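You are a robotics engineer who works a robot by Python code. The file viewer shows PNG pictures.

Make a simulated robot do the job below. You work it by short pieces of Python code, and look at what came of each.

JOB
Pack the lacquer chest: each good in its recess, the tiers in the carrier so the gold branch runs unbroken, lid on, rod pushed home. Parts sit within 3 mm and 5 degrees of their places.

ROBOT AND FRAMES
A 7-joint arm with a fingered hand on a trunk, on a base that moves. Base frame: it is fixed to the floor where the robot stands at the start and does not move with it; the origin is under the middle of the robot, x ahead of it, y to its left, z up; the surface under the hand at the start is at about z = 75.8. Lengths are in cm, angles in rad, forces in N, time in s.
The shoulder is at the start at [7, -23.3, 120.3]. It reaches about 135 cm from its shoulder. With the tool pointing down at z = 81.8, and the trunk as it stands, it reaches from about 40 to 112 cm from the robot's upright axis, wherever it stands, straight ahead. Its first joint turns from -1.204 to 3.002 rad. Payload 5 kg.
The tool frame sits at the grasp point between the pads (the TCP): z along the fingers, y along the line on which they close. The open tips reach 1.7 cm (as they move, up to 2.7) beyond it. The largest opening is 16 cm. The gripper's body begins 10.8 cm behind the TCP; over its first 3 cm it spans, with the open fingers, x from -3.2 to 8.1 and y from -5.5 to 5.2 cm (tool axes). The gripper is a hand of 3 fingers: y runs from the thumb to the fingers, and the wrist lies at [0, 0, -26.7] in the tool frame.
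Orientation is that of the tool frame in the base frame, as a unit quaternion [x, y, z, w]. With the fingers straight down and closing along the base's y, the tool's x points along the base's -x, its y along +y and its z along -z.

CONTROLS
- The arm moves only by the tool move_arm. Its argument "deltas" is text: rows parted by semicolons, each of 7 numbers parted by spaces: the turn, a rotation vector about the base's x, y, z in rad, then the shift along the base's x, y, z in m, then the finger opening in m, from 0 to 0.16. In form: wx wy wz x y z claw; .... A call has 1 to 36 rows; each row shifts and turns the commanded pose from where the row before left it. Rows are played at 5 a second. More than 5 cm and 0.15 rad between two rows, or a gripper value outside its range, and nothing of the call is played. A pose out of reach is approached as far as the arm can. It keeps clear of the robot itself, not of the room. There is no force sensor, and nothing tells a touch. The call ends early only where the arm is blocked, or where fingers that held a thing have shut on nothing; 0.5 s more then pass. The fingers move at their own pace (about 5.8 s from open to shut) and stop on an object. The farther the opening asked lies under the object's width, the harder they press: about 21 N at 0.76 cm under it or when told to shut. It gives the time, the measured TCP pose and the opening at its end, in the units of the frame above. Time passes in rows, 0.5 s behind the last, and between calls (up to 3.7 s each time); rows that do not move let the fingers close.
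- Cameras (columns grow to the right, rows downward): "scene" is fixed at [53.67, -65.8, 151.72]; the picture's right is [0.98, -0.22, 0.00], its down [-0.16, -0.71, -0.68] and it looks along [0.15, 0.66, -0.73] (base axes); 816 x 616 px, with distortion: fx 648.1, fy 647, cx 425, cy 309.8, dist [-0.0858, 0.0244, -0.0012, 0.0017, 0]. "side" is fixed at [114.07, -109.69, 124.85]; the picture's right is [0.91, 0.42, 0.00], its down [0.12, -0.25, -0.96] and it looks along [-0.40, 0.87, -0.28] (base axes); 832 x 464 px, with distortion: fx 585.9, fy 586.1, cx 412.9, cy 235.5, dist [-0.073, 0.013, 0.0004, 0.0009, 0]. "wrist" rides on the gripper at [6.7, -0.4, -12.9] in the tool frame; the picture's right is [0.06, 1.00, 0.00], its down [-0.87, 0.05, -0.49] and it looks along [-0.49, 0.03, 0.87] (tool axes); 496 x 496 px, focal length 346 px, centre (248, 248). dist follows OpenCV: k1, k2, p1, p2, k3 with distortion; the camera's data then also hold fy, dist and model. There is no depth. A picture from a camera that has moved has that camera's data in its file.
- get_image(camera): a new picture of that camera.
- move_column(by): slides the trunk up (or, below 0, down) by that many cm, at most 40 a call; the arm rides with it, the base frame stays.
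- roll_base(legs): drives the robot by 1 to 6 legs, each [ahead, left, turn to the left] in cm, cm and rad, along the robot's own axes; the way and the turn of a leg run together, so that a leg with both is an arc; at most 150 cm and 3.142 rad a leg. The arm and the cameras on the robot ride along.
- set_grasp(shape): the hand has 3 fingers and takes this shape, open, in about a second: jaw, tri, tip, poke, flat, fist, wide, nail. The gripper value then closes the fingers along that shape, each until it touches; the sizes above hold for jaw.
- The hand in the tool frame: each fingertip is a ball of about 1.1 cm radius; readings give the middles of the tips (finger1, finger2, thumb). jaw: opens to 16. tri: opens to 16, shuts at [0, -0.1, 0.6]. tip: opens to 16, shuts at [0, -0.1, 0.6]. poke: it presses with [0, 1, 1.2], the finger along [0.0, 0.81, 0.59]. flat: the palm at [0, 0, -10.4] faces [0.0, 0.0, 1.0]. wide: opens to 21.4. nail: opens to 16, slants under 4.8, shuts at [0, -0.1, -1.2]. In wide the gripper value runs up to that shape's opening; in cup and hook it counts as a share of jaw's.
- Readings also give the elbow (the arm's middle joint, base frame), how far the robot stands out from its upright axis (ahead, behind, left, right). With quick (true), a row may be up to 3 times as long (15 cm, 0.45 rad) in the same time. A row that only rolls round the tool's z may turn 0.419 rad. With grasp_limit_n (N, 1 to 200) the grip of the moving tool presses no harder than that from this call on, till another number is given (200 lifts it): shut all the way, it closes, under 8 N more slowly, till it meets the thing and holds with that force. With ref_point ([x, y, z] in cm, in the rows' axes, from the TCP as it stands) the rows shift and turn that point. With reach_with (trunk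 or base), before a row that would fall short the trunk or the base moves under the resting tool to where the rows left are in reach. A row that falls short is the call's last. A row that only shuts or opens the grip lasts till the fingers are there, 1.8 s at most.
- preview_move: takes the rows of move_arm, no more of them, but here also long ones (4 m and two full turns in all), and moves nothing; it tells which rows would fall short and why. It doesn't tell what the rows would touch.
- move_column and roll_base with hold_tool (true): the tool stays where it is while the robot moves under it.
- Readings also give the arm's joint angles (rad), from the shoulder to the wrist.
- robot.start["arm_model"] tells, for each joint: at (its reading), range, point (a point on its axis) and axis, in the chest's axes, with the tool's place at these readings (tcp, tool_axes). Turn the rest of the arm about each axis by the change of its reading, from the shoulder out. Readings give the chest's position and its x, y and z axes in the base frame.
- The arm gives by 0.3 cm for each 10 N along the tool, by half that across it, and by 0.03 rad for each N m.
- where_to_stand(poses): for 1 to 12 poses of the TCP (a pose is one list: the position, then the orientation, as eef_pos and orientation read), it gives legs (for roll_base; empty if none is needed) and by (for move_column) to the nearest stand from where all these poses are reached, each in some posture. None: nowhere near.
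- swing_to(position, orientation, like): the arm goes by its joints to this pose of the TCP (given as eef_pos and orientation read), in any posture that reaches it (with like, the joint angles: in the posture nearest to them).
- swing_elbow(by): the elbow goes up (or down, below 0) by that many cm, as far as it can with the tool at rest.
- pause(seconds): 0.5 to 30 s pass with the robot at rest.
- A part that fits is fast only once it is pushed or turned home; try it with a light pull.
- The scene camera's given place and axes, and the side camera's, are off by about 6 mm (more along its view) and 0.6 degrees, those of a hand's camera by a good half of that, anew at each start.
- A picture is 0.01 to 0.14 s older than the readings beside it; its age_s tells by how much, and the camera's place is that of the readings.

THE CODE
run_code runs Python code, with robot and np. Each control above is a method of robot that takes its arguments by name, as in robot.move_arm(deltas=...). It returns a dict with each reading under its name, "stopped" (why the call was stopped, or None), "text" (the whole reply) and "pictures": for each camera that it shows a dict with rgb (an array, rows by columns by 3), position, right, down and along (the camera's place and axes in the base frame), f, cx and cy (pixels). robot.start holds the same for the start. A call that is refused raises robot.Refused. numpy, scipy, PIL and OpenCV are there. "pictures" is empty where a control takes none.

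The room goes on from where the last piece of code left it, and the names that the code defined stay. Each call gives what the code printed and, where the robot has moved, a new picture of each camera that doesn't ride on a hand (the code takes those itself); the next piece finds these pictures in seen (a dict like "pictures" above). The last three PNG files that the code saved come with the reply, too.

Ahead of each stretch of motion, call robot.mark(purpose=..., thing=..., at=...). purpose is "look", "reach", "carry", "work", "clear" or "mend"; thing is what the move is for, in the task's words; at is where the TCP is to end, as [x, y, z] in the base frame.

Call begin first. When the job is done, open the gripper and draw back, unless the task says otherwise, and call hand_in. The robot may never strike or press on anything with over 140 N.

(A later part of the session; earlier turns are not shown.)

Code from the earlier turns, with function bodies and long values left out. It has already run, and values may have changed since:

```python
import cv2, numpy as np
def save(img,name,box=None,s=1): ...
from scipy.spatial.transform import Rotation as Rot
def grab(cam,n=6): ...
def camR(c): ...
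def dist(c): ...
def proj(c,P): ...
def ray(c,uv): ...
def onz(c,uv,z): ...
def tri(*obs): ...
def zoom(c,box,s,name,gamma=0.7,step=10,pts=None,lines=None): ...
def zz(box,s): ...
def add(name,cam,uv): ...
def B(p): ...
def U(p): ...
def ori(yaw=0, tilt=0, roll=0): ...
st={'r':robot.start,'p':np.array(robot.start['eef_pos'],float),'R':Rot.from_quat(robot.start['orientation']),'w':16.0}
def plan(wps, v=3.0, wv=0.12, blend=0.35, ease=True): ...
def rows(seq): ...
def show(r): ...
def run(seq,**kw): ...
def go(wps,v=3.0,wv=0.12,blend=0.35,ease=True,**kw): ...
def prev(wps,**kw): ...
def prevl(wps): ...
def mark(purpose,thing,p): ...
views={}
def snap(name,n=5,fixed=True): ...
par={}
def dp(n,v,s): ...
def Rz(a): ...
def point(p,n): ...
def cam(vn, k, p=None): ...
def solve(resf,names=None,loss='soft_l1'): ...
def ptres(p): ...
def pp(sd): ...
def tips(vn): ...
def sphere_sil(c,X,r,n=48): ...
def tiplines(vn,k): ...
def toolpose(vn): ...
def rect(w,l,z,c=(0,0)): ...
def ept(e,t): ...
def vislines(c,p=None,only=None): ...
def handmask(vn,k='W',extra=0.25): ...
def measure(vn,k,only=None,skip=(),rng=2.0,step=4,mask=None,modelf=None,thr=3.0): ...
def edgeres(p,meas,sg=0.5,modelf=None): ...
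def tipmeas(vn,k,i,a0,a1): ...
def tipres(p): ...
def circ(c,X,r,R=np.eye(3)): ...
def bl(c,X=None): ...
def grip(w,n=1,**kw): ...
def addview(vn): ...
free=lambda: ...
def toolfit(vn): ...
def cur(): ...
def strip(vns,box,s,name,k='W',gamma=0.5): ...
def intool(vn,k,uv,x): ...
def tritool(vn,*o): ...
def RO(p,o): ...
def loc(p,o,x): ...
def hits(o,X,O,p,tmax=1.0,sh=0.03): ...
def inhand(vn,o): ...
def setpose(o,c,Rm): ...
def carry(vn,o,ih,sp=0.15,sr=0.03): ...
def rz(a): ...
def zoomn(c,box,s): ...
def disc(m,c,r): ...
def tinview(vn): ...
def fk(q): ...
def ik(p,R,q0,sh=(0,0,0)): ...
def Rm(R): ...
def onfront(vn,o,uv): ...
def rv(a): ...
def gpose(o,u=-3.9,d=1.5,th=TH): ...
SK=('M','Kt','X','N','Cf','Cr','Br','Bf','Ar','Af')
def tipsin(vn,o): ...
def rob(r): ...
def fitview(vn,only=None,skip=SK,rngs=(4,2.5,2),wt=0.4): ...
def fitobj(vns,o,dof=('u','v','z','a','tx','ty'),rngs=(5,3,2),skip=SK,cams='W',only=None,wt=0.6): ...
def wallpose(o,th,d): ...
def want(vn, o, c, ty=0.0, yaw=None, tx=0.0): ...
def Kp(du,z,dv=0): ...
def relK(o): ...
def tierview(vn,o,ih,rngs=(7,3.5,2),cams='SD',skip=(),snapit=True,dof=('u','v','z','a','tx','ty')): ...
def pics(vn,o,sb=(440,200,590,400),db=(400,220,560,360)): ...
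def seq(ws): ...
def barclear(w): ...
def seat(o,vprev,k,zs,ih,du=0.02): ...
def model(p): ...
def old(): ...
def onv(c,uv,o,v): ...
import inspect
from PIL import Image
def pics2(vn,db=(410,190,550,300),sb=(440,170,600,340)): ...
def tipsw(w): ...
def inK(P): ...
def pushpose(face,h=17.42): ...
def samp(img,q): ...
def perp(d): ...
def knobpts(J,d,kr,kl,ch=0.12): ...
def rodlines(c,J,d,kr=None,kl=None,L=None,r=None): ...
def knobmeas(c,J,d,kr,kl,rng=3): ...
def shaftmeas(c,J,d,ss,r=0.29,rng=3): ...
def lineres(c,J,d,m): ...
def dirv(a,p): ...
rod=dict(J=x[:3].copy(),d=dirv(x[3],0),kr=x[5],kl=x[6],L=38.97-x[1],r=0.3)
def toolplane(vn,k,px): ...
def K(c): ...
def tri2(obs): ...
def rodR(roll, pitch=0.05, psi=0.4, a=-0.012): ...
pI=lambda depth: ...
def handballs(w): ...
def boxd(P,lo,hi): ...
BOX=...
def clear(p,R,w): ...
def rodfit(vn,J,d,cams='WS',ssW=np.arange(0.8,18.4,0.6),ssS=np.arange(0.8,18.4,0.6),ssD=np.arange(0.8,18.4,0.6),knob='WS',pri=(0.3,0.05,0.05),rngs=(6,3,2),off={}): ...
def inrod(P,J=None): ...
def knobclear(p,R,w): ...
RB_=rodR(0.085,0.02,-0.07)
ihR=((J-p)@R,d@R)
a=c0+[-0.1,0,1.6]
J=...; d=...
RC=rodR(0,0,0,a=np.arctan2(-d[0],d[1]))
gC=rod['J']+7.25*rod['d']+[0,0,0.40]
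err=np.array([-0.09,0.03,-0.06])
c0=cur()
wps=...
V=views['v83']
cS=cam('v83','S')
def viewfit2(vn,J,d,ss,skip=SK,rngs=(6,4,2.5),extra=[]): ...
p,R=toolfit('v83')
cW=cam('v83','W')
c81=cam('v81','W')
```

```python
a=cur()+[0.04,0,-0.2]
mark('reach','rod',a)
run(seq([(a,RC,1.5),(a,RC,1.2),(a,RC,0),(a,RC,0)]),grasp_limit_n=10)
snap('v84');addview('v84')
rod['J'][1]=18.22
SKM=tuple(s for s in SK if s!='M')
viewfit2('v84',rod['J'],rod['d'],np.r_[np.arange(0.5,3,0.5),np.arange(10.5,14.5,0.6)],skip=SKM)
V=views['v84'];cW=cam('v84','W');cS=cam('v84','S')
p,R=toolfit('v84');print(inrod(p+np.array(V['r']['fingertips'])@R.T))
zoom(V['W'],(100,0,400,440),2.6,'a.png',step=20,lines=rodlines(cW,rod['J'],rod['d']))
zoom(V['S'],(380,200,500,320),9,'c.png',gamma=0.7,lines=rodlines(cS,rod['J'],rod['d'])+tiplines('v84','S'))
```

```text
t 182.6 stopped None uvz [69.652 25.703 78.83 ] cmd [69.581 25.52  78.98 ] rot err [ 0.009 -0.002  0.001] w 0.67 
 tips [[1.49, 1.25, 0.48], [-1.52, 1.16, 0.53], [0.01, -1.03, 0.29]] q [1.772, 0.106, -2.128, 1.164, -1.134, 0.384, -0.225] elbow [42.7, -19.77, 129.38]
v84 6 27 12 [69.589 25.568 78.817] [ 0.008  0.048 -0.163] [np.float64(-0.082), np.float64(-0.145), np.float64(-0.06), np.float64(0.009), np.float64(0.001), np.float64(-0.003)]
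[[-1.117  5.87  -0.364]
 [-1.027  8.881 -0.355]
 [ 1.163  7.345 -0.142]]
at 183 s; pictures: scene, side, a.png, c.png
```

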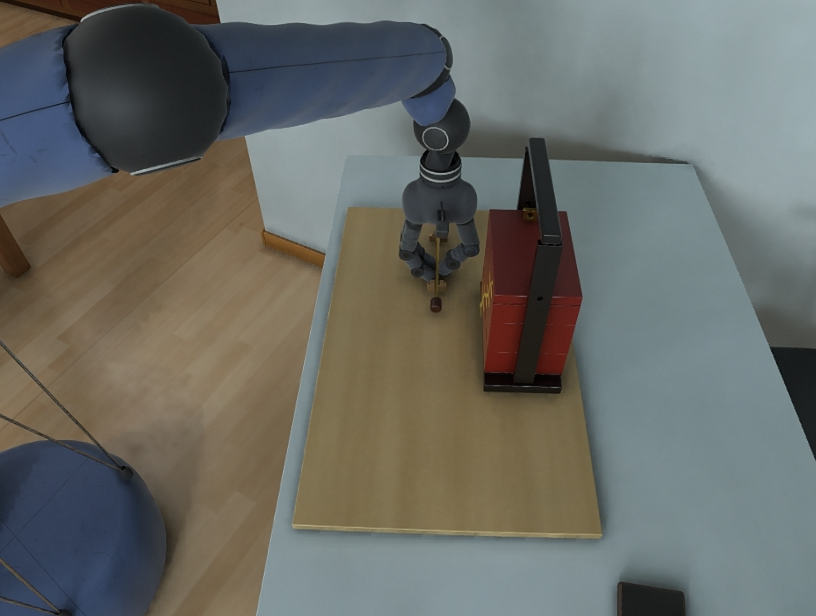

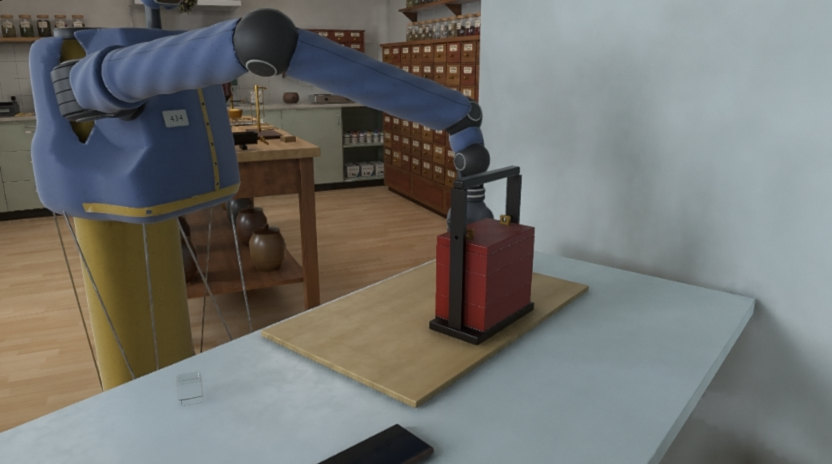

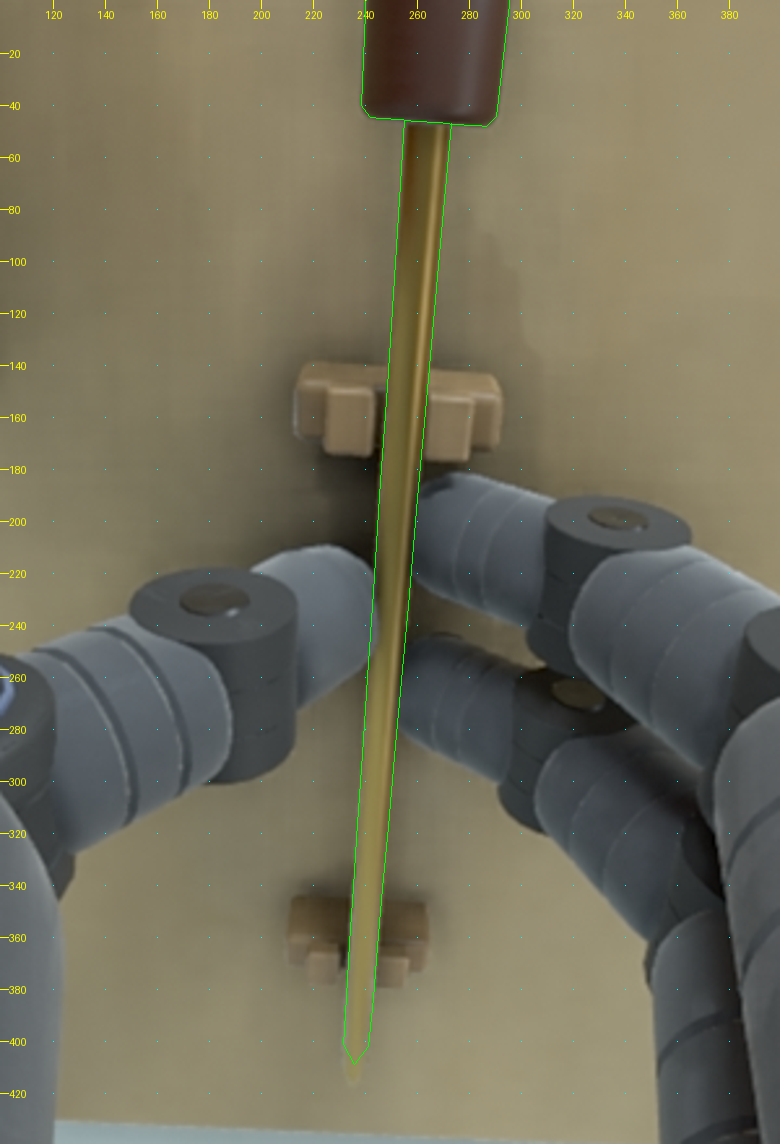

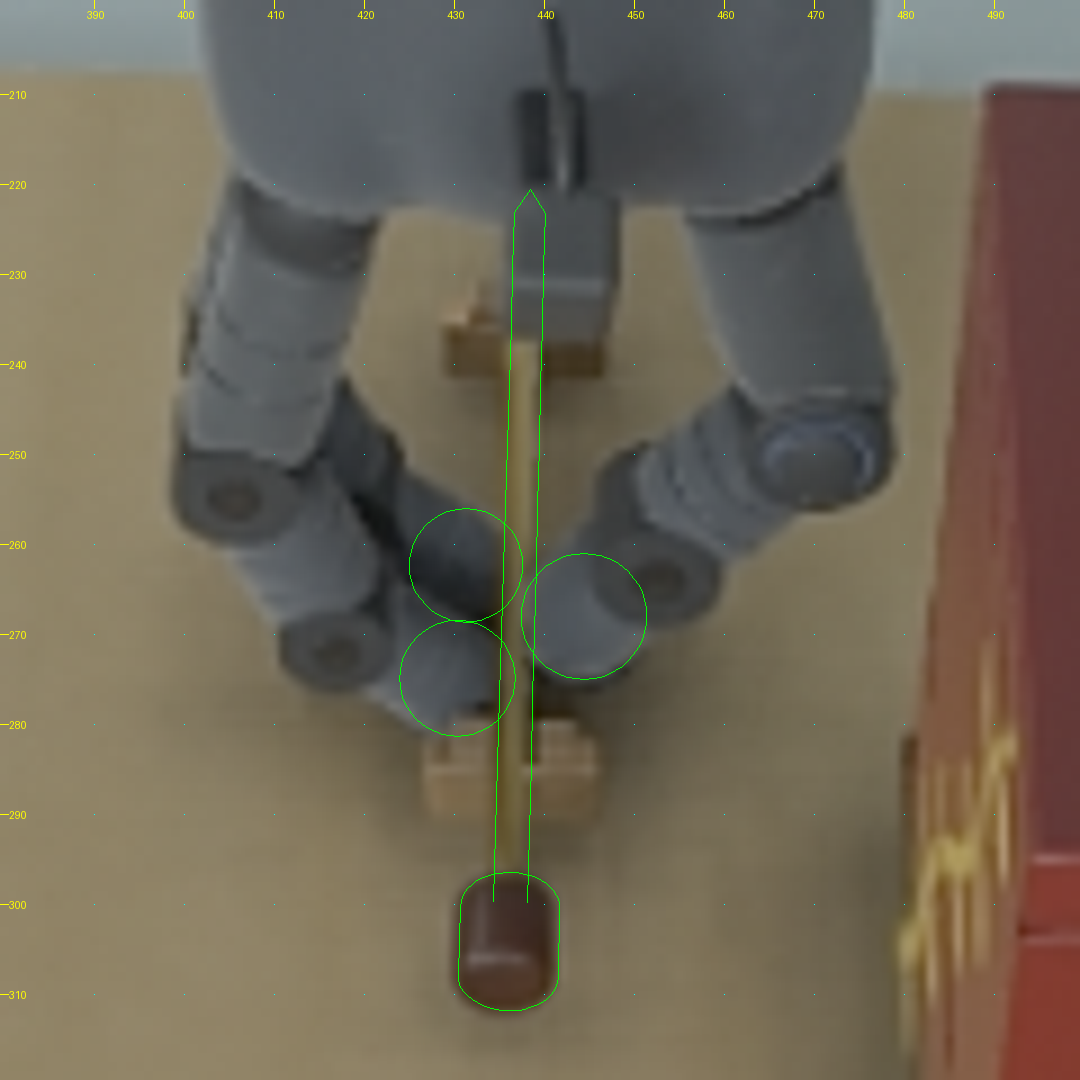

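```python
p,R=toolfit('v84');ihR=((rod['J']-p)@R,rod['d']@R);print(ihR)
c0=cur();a=c0+[-0.1,0,1.6]
mark('carry','rod',a)
run(seq([(c0+[0.03,0,0.15],RC,0),(c0+[0.04,0,0.5],RC,0),(c0+[0.02,0,1.05],RC,0),(a,RC,0)]))
snap('v85');addview('v85')
V=views['v85'];cW=cam('v85','W');cS=cam('v85','S')
p,R=toolfit('v85');J,d=p+R@ihR[0],R@ihR[1]
zoom(V['W'],(100,0,400,440),2.6,'a.png',step=20,lines=rodlines(cW,J,d))
zoom(V['S'],(380,200,500,320),9,'c.png',gamma=0.7,lines=rodlines(cS,J,d))
```

```text
(array([7.351, 0.131, 0.003]), array([-1.   ,  0.001,  0.02 ]))
t 184.0 stopped None uvz [69.562 25.609 80.55 ] cmd [69.481 25.52  80.58 ] rot err [ 0.009 -0.002  0.001] w 0.68 
 tips [[1.49, 1.25, 0.48], [-1.52, 1.16, 0.53], [0.01, -1.03, 0.29]] q [1.791, 0.11, -2.119, 1.175, -1.15, 0.393, -0.223] elbow [42.44, -20.18, 130.59]
at 184 s; pictures: scene, side, a.png, c.png
```

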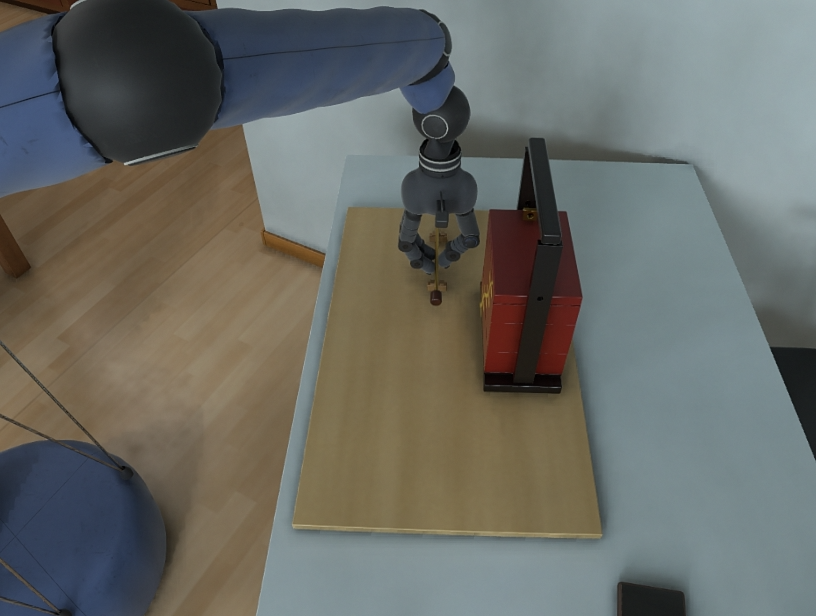

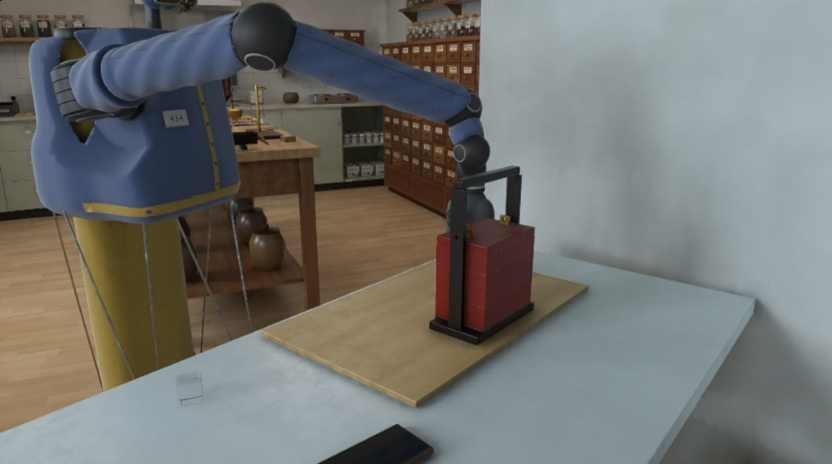

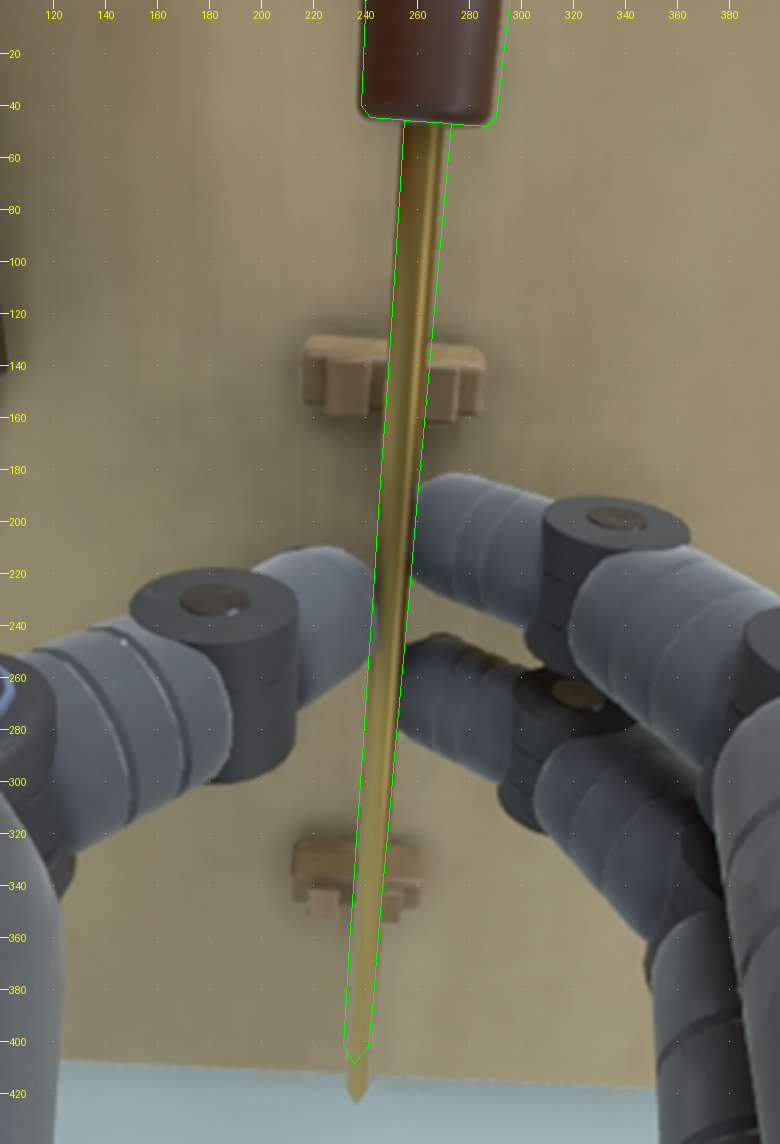

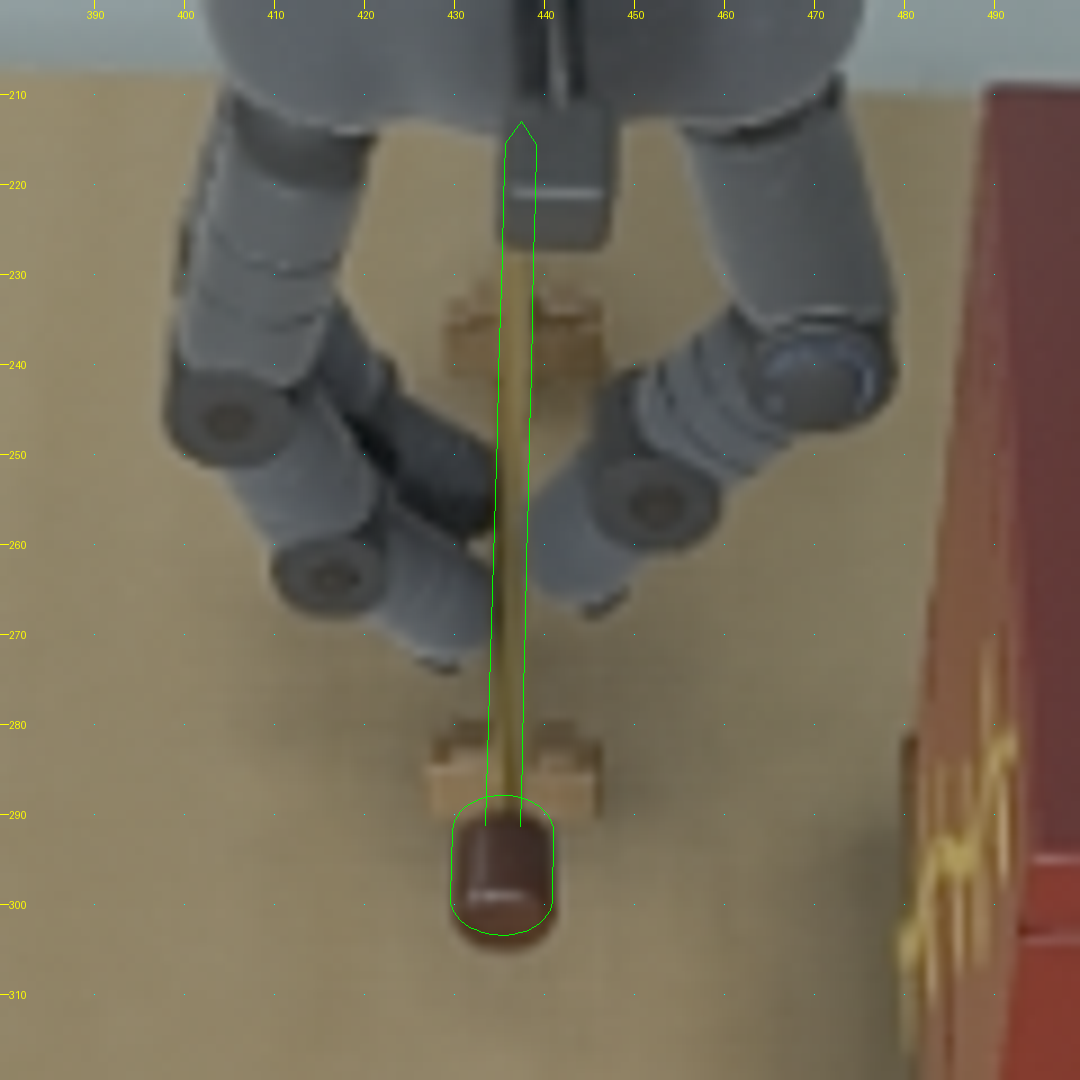

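```python
snap('v86');addview('v86')
A_=np.hstack([views[v]['W']['rgb'][380:440,215:260] for v in('v84','v85','v86')])
Image.fromarray(np.clip(A_,0,255).astype(np.uint8)).resize((135*9,60*9),Image.BICUBIC).save('a.png')
RI=rodR(0,-0.045,0)
pre0=Kp(0,18.75+0.2,-9.75-12.1-2.5)
wps=[(np.array([68.3,23.5,86]),RC,0),(np.array([68.0,8,93.5]),RI,0),(np.array([70.5,-12.5,96]),RI,0),(np.array([76,-13.3,96.1]),RI,0),(pre0,RI,0)]
for q,Q,w in plan(wps,v=2.4,blend=0.45): print(U(q),min(clear(U(q),Q,0.6).values()),round(min(float(boxd(inK([U(q)+Rm(Q)@[-12.1,0,-0.5]]),*v)[0]) for v in BOX.values()),1))
prev(wps,v=2.4,blend=0.45)
```

```text
[69.323 25.25  81.304] 2.8 16.2
[68.988 24.677 82.841] 2.42 16.1
[68.554 23.724 84.918] 1.89 16.2
[68.306 22.203 86.505] 1.18 15.7
[68.235 20.142 87.625] 0.94 14.0
[68.193 17.991 88.666] 0.96 12.3
[68.152 15.839 89.707] 0.97 10.8
[68.119 13.682 90.727] 1.18 9.6
[68.133 11.496 91.641] 1.57 8.6
[68.198  9.278 92.438] 2.01 8.1
[68.314  7.029 93.119] 2.44 8.0
[68.48   4.748 93.683] 2.8 7.8
[68.697  2.436 94.132] 3.19 7.5
[68.964  0.092 94.464] 4.32 7.2
[69.252 -2.263 94.752] 5.42 6.9
[69.539 -4.619 95.039] 6.92 6.6
[69.826 -6.975 95.326] 8.74 6.3
[70.114 -9.331 95.614] 10.75 6.1
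[ 70.645 -11.45   95.872] 12.13 6.4
[ 72.125 -12.652  96.019] 12.09 6.0
[ 74.413 -13.04   96.069] 11.21 5.2
[ 76.765 -13.023  96.084] 10.3 4.8
[ 79.102 -12.611  96.068] 9.4 3.2
[ 80.736 -12.248  96.052] 8.95 2.7
[ 81.506 -12.077  96.044] 8.77 2.5
every row is in reach
fingertips at the last pose, as now bent (base frame): [[74.5, -32.8, 95.6], [75.3, -29.9, 95.4], [77.1, -32.0, 95.7]]
at 184 s; pictures: scene, side, a.png
```

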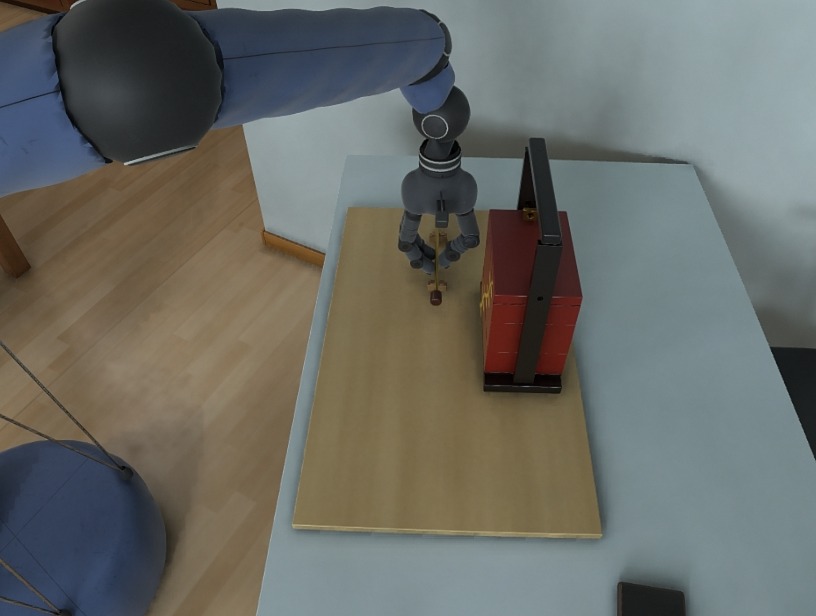

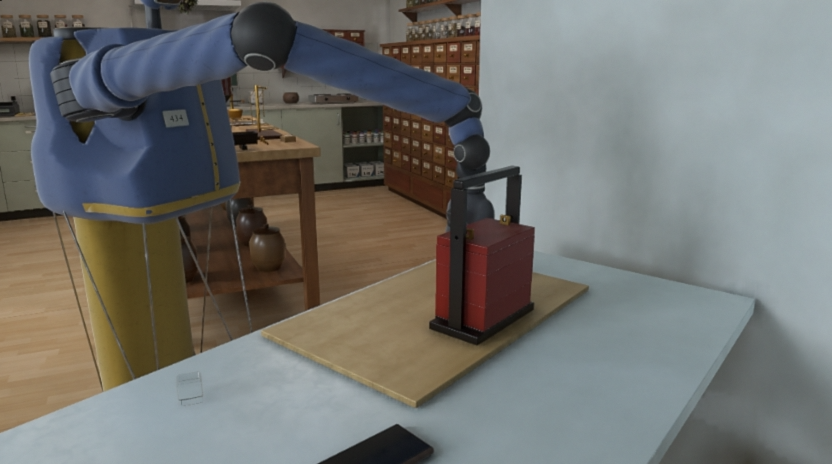

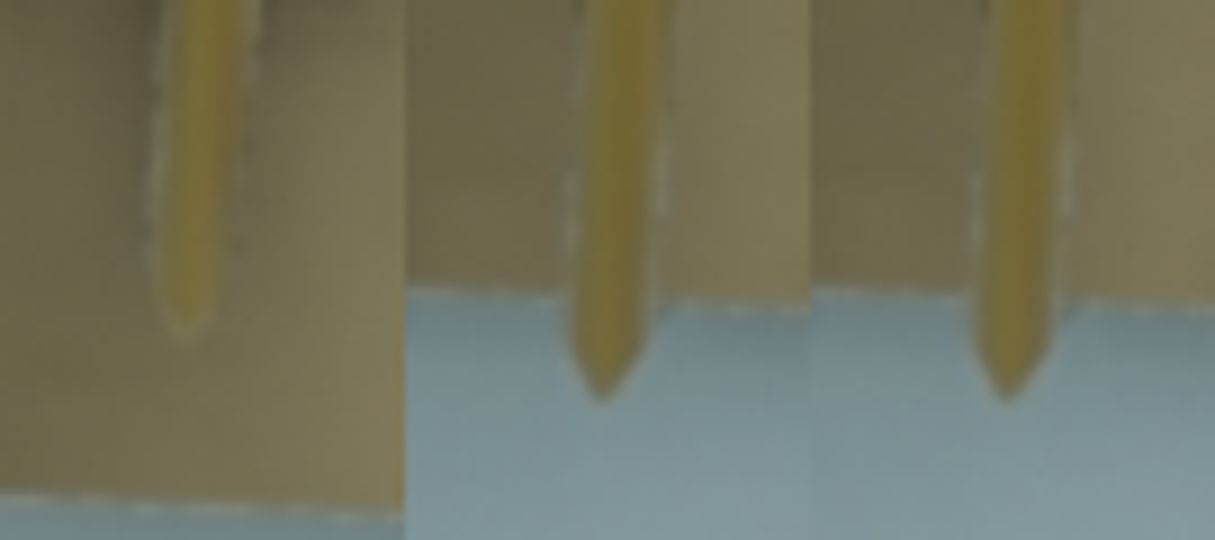

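```python
mark('carry','rod',pre0)
go(wps,v=2.4,blend=0.45)
snap('v87');addview('v87');fitview('v87',skip=SK)
V=views['v87'];cW=cam('v87','W');cS=cam('v87','S');cD=cam('v87','D')
zoom(V['W'],(0,0,496,496),2.4,'a.png',step=20,lines=vislines(cW,only='ABCKPLM'))
zoom(V['D'],(340,200,530,310),7,'b.png',gamma=0.7)
zoom(V['S'],(480,260,620,480),5,'c.png',gamma=0.7)
```

```text
clock: 187.6
eef_pos: [65.92, -23.11, 95.35]
orientation: [-0.612, 0.791, -0.011, -0.017]
width: 0.04
shape: wide
fingertips: [[1.49, 0.73, 0.52], [-1.43, 0.74, 0.62], [-0.01, -0.67, 0.43]]
joint angles: [2.073, 0.574, -2.197, 1.555, -1.285, 0.403, -0.415]
elbow: [31.27, -45.13, 141.87]
joints allow a turn about the tool's z of: [3.491, -2.618]
trunk travel left (down, up): [-59.4, 34.6]
robot x, y, heading: [-19.55, 6.22, 0.002]
stands out: [92.3, 28.0, 28.0, 62.1]
chest position: [-19.07, 5.61, 120.31]
chest axes: [[1.0, -0.0011, -0.0047], [0.0011, 1.0, 0.0045], [0.0047, -0.0045, 1.0]]
stopped in row 17: the held thing left the tool; the commanded pose is now the measured one
t 187.6 stopped stopped in row 17: the held thing left the tool; the commanded pose is now the measured one uvz [69.576 -6.222 95.35 ] cmd [ 81.506 -12.077  96.044] rot err [0.005 0.003 0.006] w 0.04 
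 tips [[1.49, 0.73, 0.52], [-1.43, 0.74, 0.62], [-0.01, -0.67, 0.43]] q [2.073, 0.574, -2.197, 1.555, -1.285, 0.403, -0.415] elbow [31.27, -45.13, 141.87]
v87 n 193 med px 0.65 tool [69.504 -6.15  95.301] err [-12.002   5.927  -0.743] [0.004 0.004 0.005] corr [-0.009  0.03   0.02   0.001 -0.001  0.002]
at 188 s; pictures: scene, side, a.png, b.png, c.png
```

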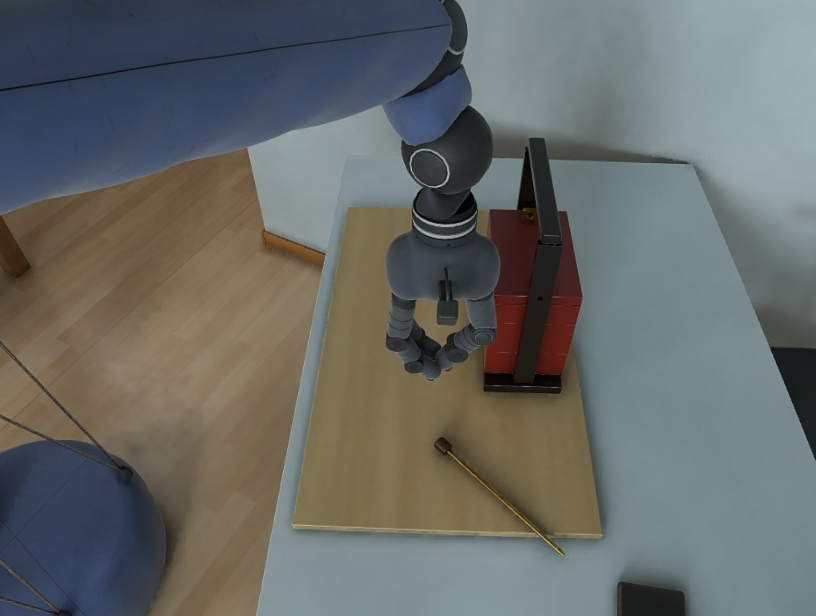

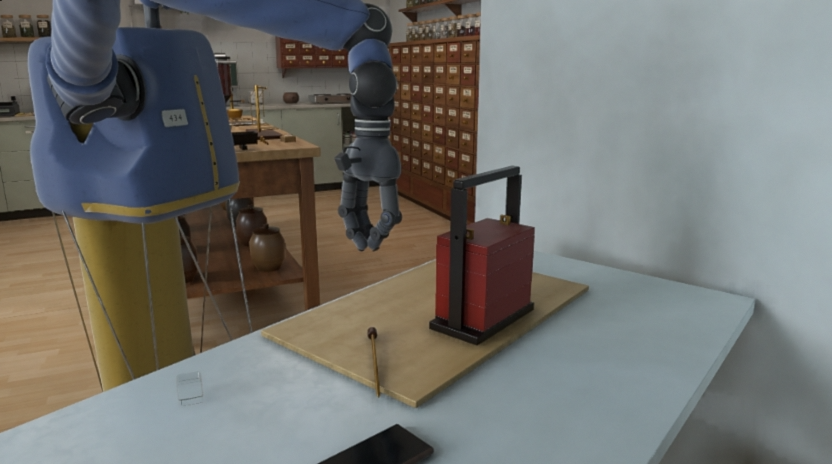

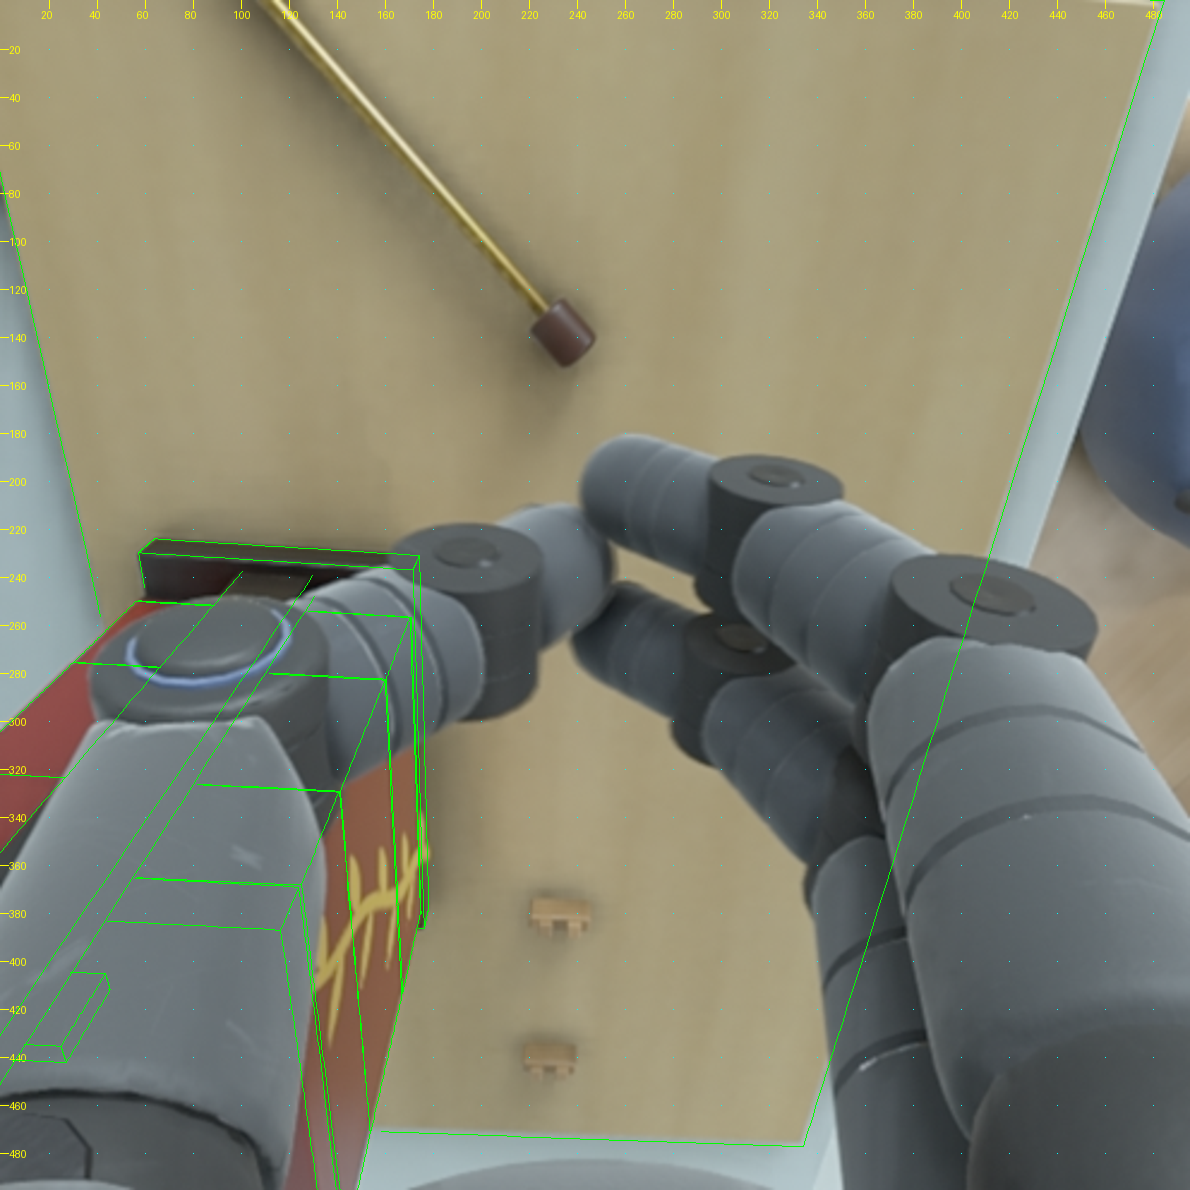

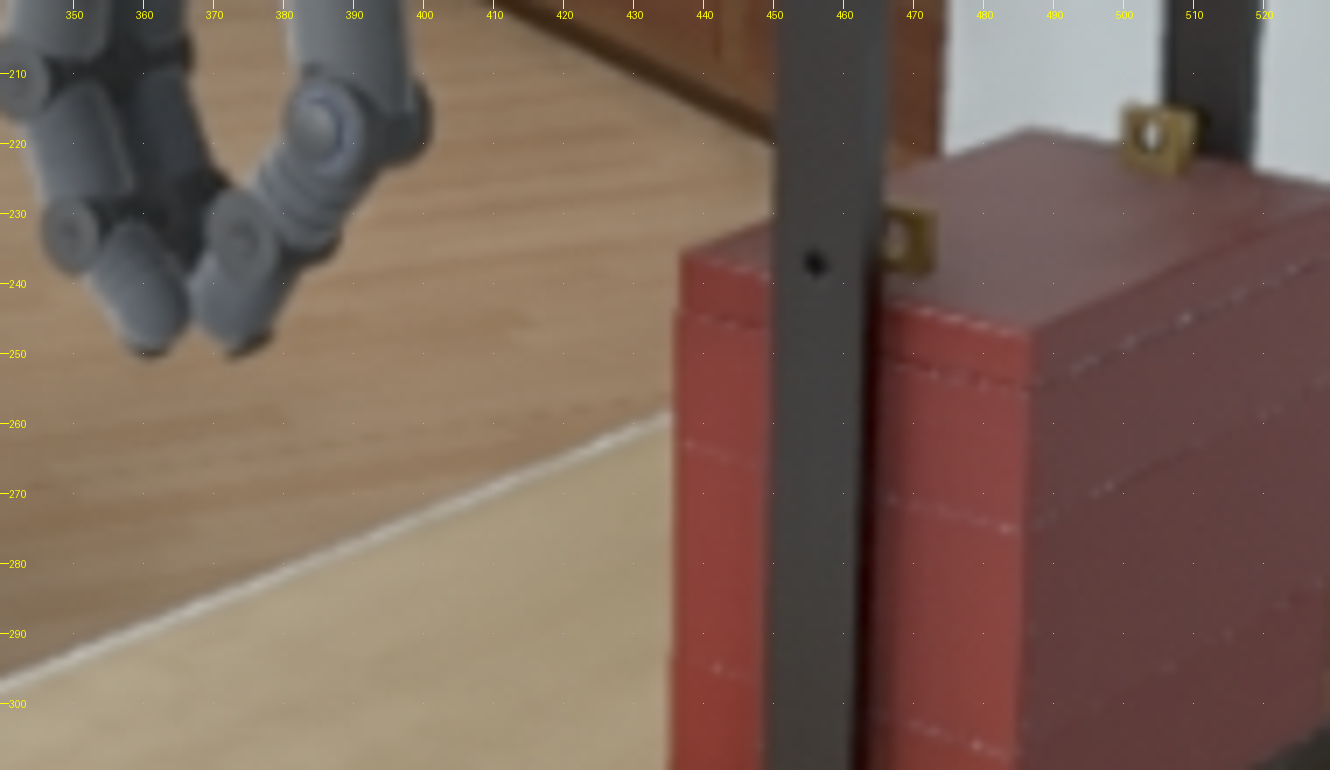

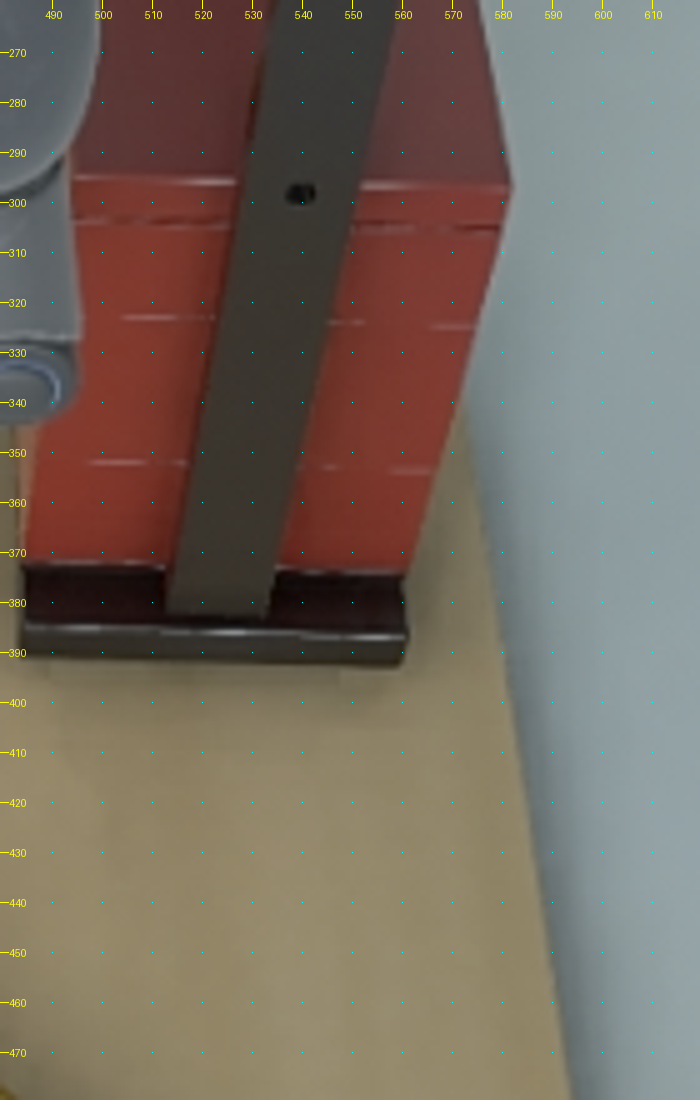

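```python
r_=st['r'];st['p']=np.array(r_['eef_pos'],float);st['R']=Rot.from_quat(r_['orientation']);views['v87']['cmd']=(st['p'].copy(),st['R'])
print(tri((cS,(564,555)),(cD,(379,397))),tri((cS,(443,446)),(cD,(372,332.5)),(cW,(233.5,137.5))))
tip=tri((cS,(564,555)),(cD,(379,397)))[0];kc=tri((cS,(443,446)),(cD,(372,332.5)),(cW,(233.5,137.5)))[0]
d=(tip-kc)/np.linalg.norm(tip-kc);print(np.linalg.norm(tip-kc))
J,d=rodfit('v87',kc+0.95*d,d,cams='WSD',knob='WSD',ssS=np.arange(0.8,15,0.6),ssD=np.arange(1.5,15,0.6))
rod['J'],rod['d']=J,d;print(J-[0,0,par['z0']],J+19.34*d-[0,0,par['z0']])
zoom(V['W'],(90,0,290,170),6,'a.png',step=20,lines=rodlines(cW,J,d))
zoom(V['S'],(420,420,590,570),6,'c.png',lines=rodlines(cS,J,d))
A_=np.asarray(views['v87']['D']['rgb'],float);B_=np.asarray(views['v74']['D']['rgb'],float)
A2=np.asarray(views['v87']['S']['rgb'],float);B2=np.asarray(views['v74']['S']['rgb'],float)
im=np.hstack([128+3*(A_-B_)[130:400,420:550],128+3*(A2-B2)[130:400,470:600]])
Image.fromarray(np.clip(im,0,255).astype(np.uint8)).resize((260*4,270*4)).save('b.png')
```

```text
(array([ 84.935, -21.583,  77.   ]), [array([ 0.1, -0.3]), array([-0.2,  0.1])]) (array([70.559, -7.58 , 78.082]), [array([ 0.5, -0.3]), array([-0. ,  0.1]), array([ 0.7, -0.2])])
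20.097476679338037
v87 rod J [71.17  -8.129 77.906] yaw -2.3284 pitch -0.0411 med 0.29 {'W': 47, 'S': 47, 'D': 46} {'W': 19, 'S': 24, 'D': 23}
[71.17  -8.129  0.812] [ 85.048 -21.576   0.018]
at 188 s; pictures: a.png, c.png, b.png
```

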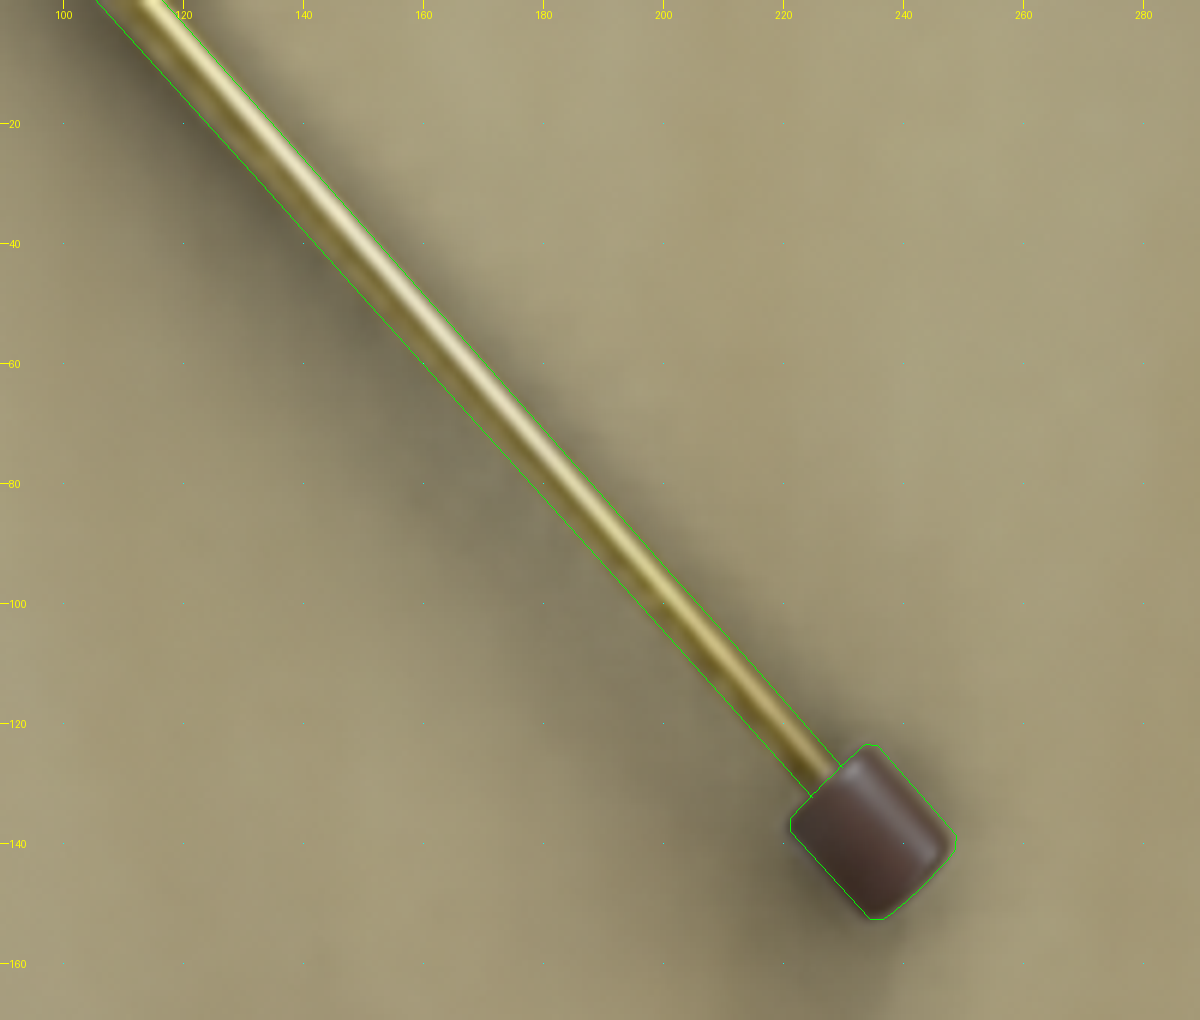

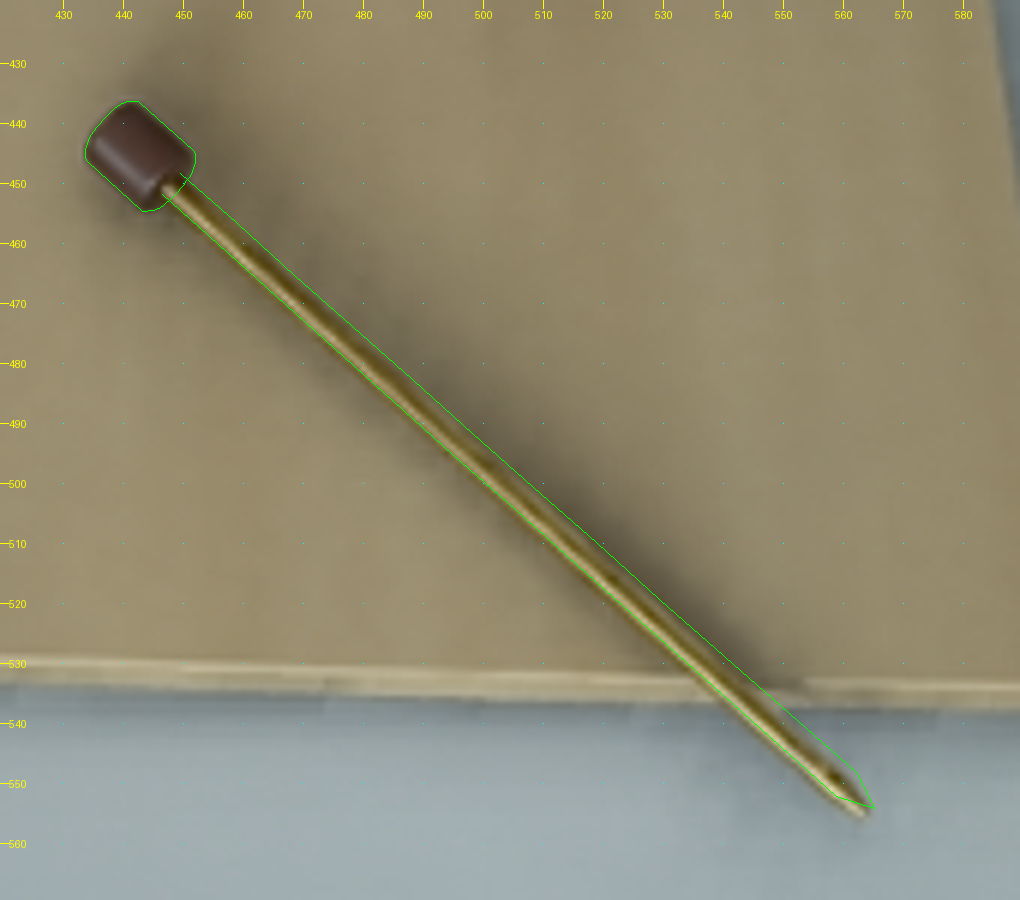

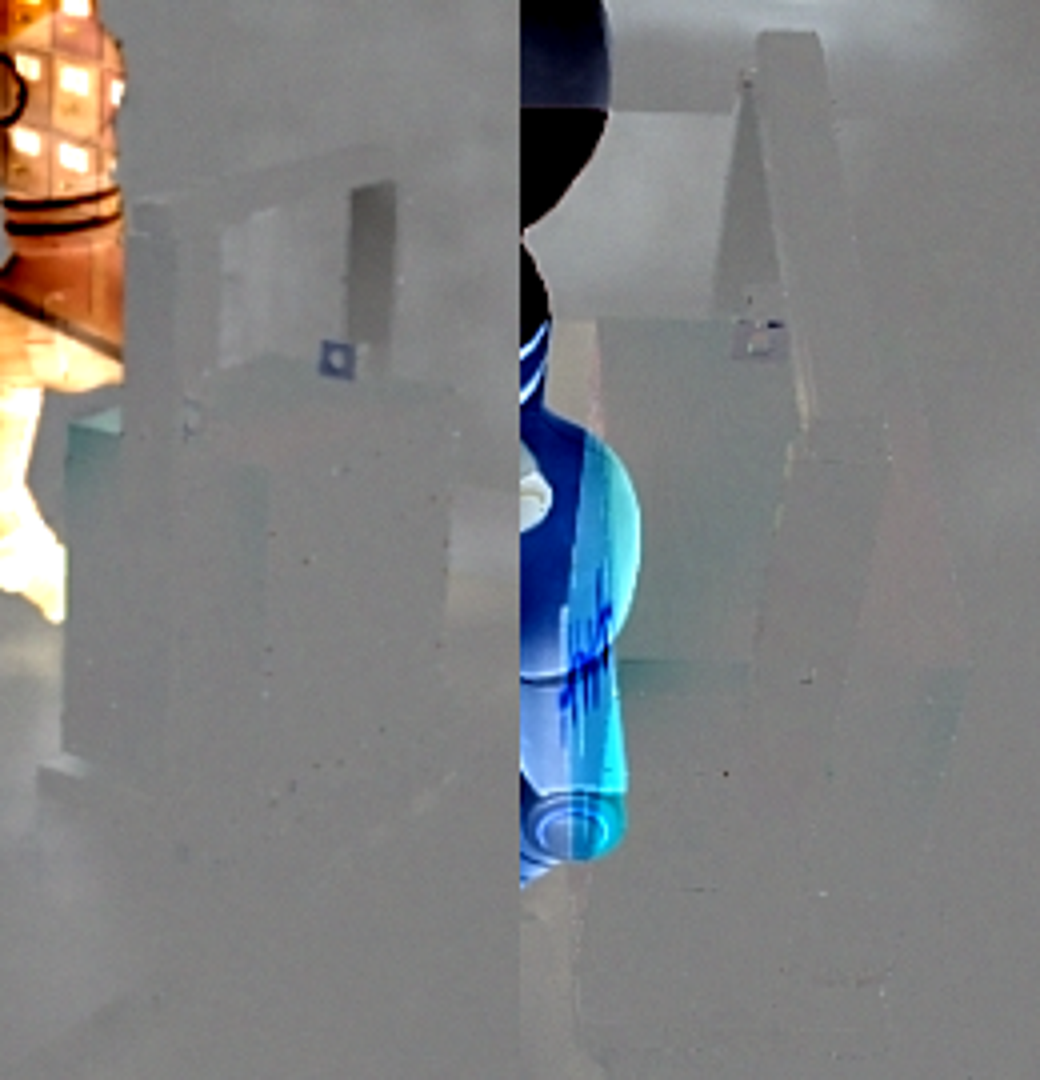

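```python
aR=np.arctan2(-d[0],d[1]);rod['J'][2]=par['z0']+0.86;rod['d']=dirv(aR,-0.037)
nu=np.array([np.cos(aR),np.sin(aR),0])
RN=rodR(0,0,-0.07,a=aR)
hov=rod['J']-0.25*rod['d'];hov[2]=par['z0']+3.2
mark('mend','rod',hov-[0,0,3.2])
r_=robot.set_grasp(shape='nail');st['r']=r_;st['w']=16;show(r_)
wps=[(hov+[-0.3,0,3.0],rodR(0,0,0.2,a=aR),5.2),(hov,RN,2.8)]
print([min(clear(U(q),Q,w).values()) for q,Q,w in plan(wps,v=2,wv=0.135)])
go(wps,v=2,wv=0.135)
snap('v88');addview('v88')
V=views['v88'];cW=cam('v88','W');cS=cam('v88','S');cD=cam('v88','D')
zoom(V['W'],(0,0,496,496),2.4,'a.png',step=20,lines=rodlines(cW,rod['J'],rod['d'])+tiplines('v88','W'))
zoom(V['D'],(335,280,415,350),14,'b.png',gamma=0.7)
zoom(V['S'],(390,370,500,480),10,'c.png',gamma=0.7)
```

```text
t 189.4 stopped None uvz [69.607 -6.224 95.35 ] cmd [69.576 -6.222 95.35 ] rot err [-0.003 -0.    -0.002] w 15.98 
 tips [[1.46, 8.56, 0.71], [-1.48, 8.29, 0.88], [0.05, -8.56, 0.72]] q [2.073, 0.572, -2.197, 1.552, -1.286, 0.405, -0.417] elbow [31.18, -45.19, 141.97]
[7.72, 8.35, 8.96, 8.54, 8.19, 7.95, 7.81, 7.78, 7.83, 7.59, 6.87, 6.23, 5.67, 5.25, 4.97, 4.87, 4.96, 5.22, 5.48, 5.39, 5.4, 5.44, 5.53, 5.51, 5.48]
t 195.0 stopped None uvz [70.636 -7.841 80.22 ] cmd [70.99  -7.955 80.294] rot err [ 0.004  0.005 -0.002] w 2.89 
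 tips [[1.51, 2.46, -1.15], [-1.49, 2.39, -1.23], [-0.03, -2.78, -1.25]] q [1.775, 0.665, -2.007, 1.499, -1.274, 0.18, 1.915] elbow [32.94, -49.31, 128.41]
at 195 s; pictures: scene, side, a.png, b.png, c.png
```

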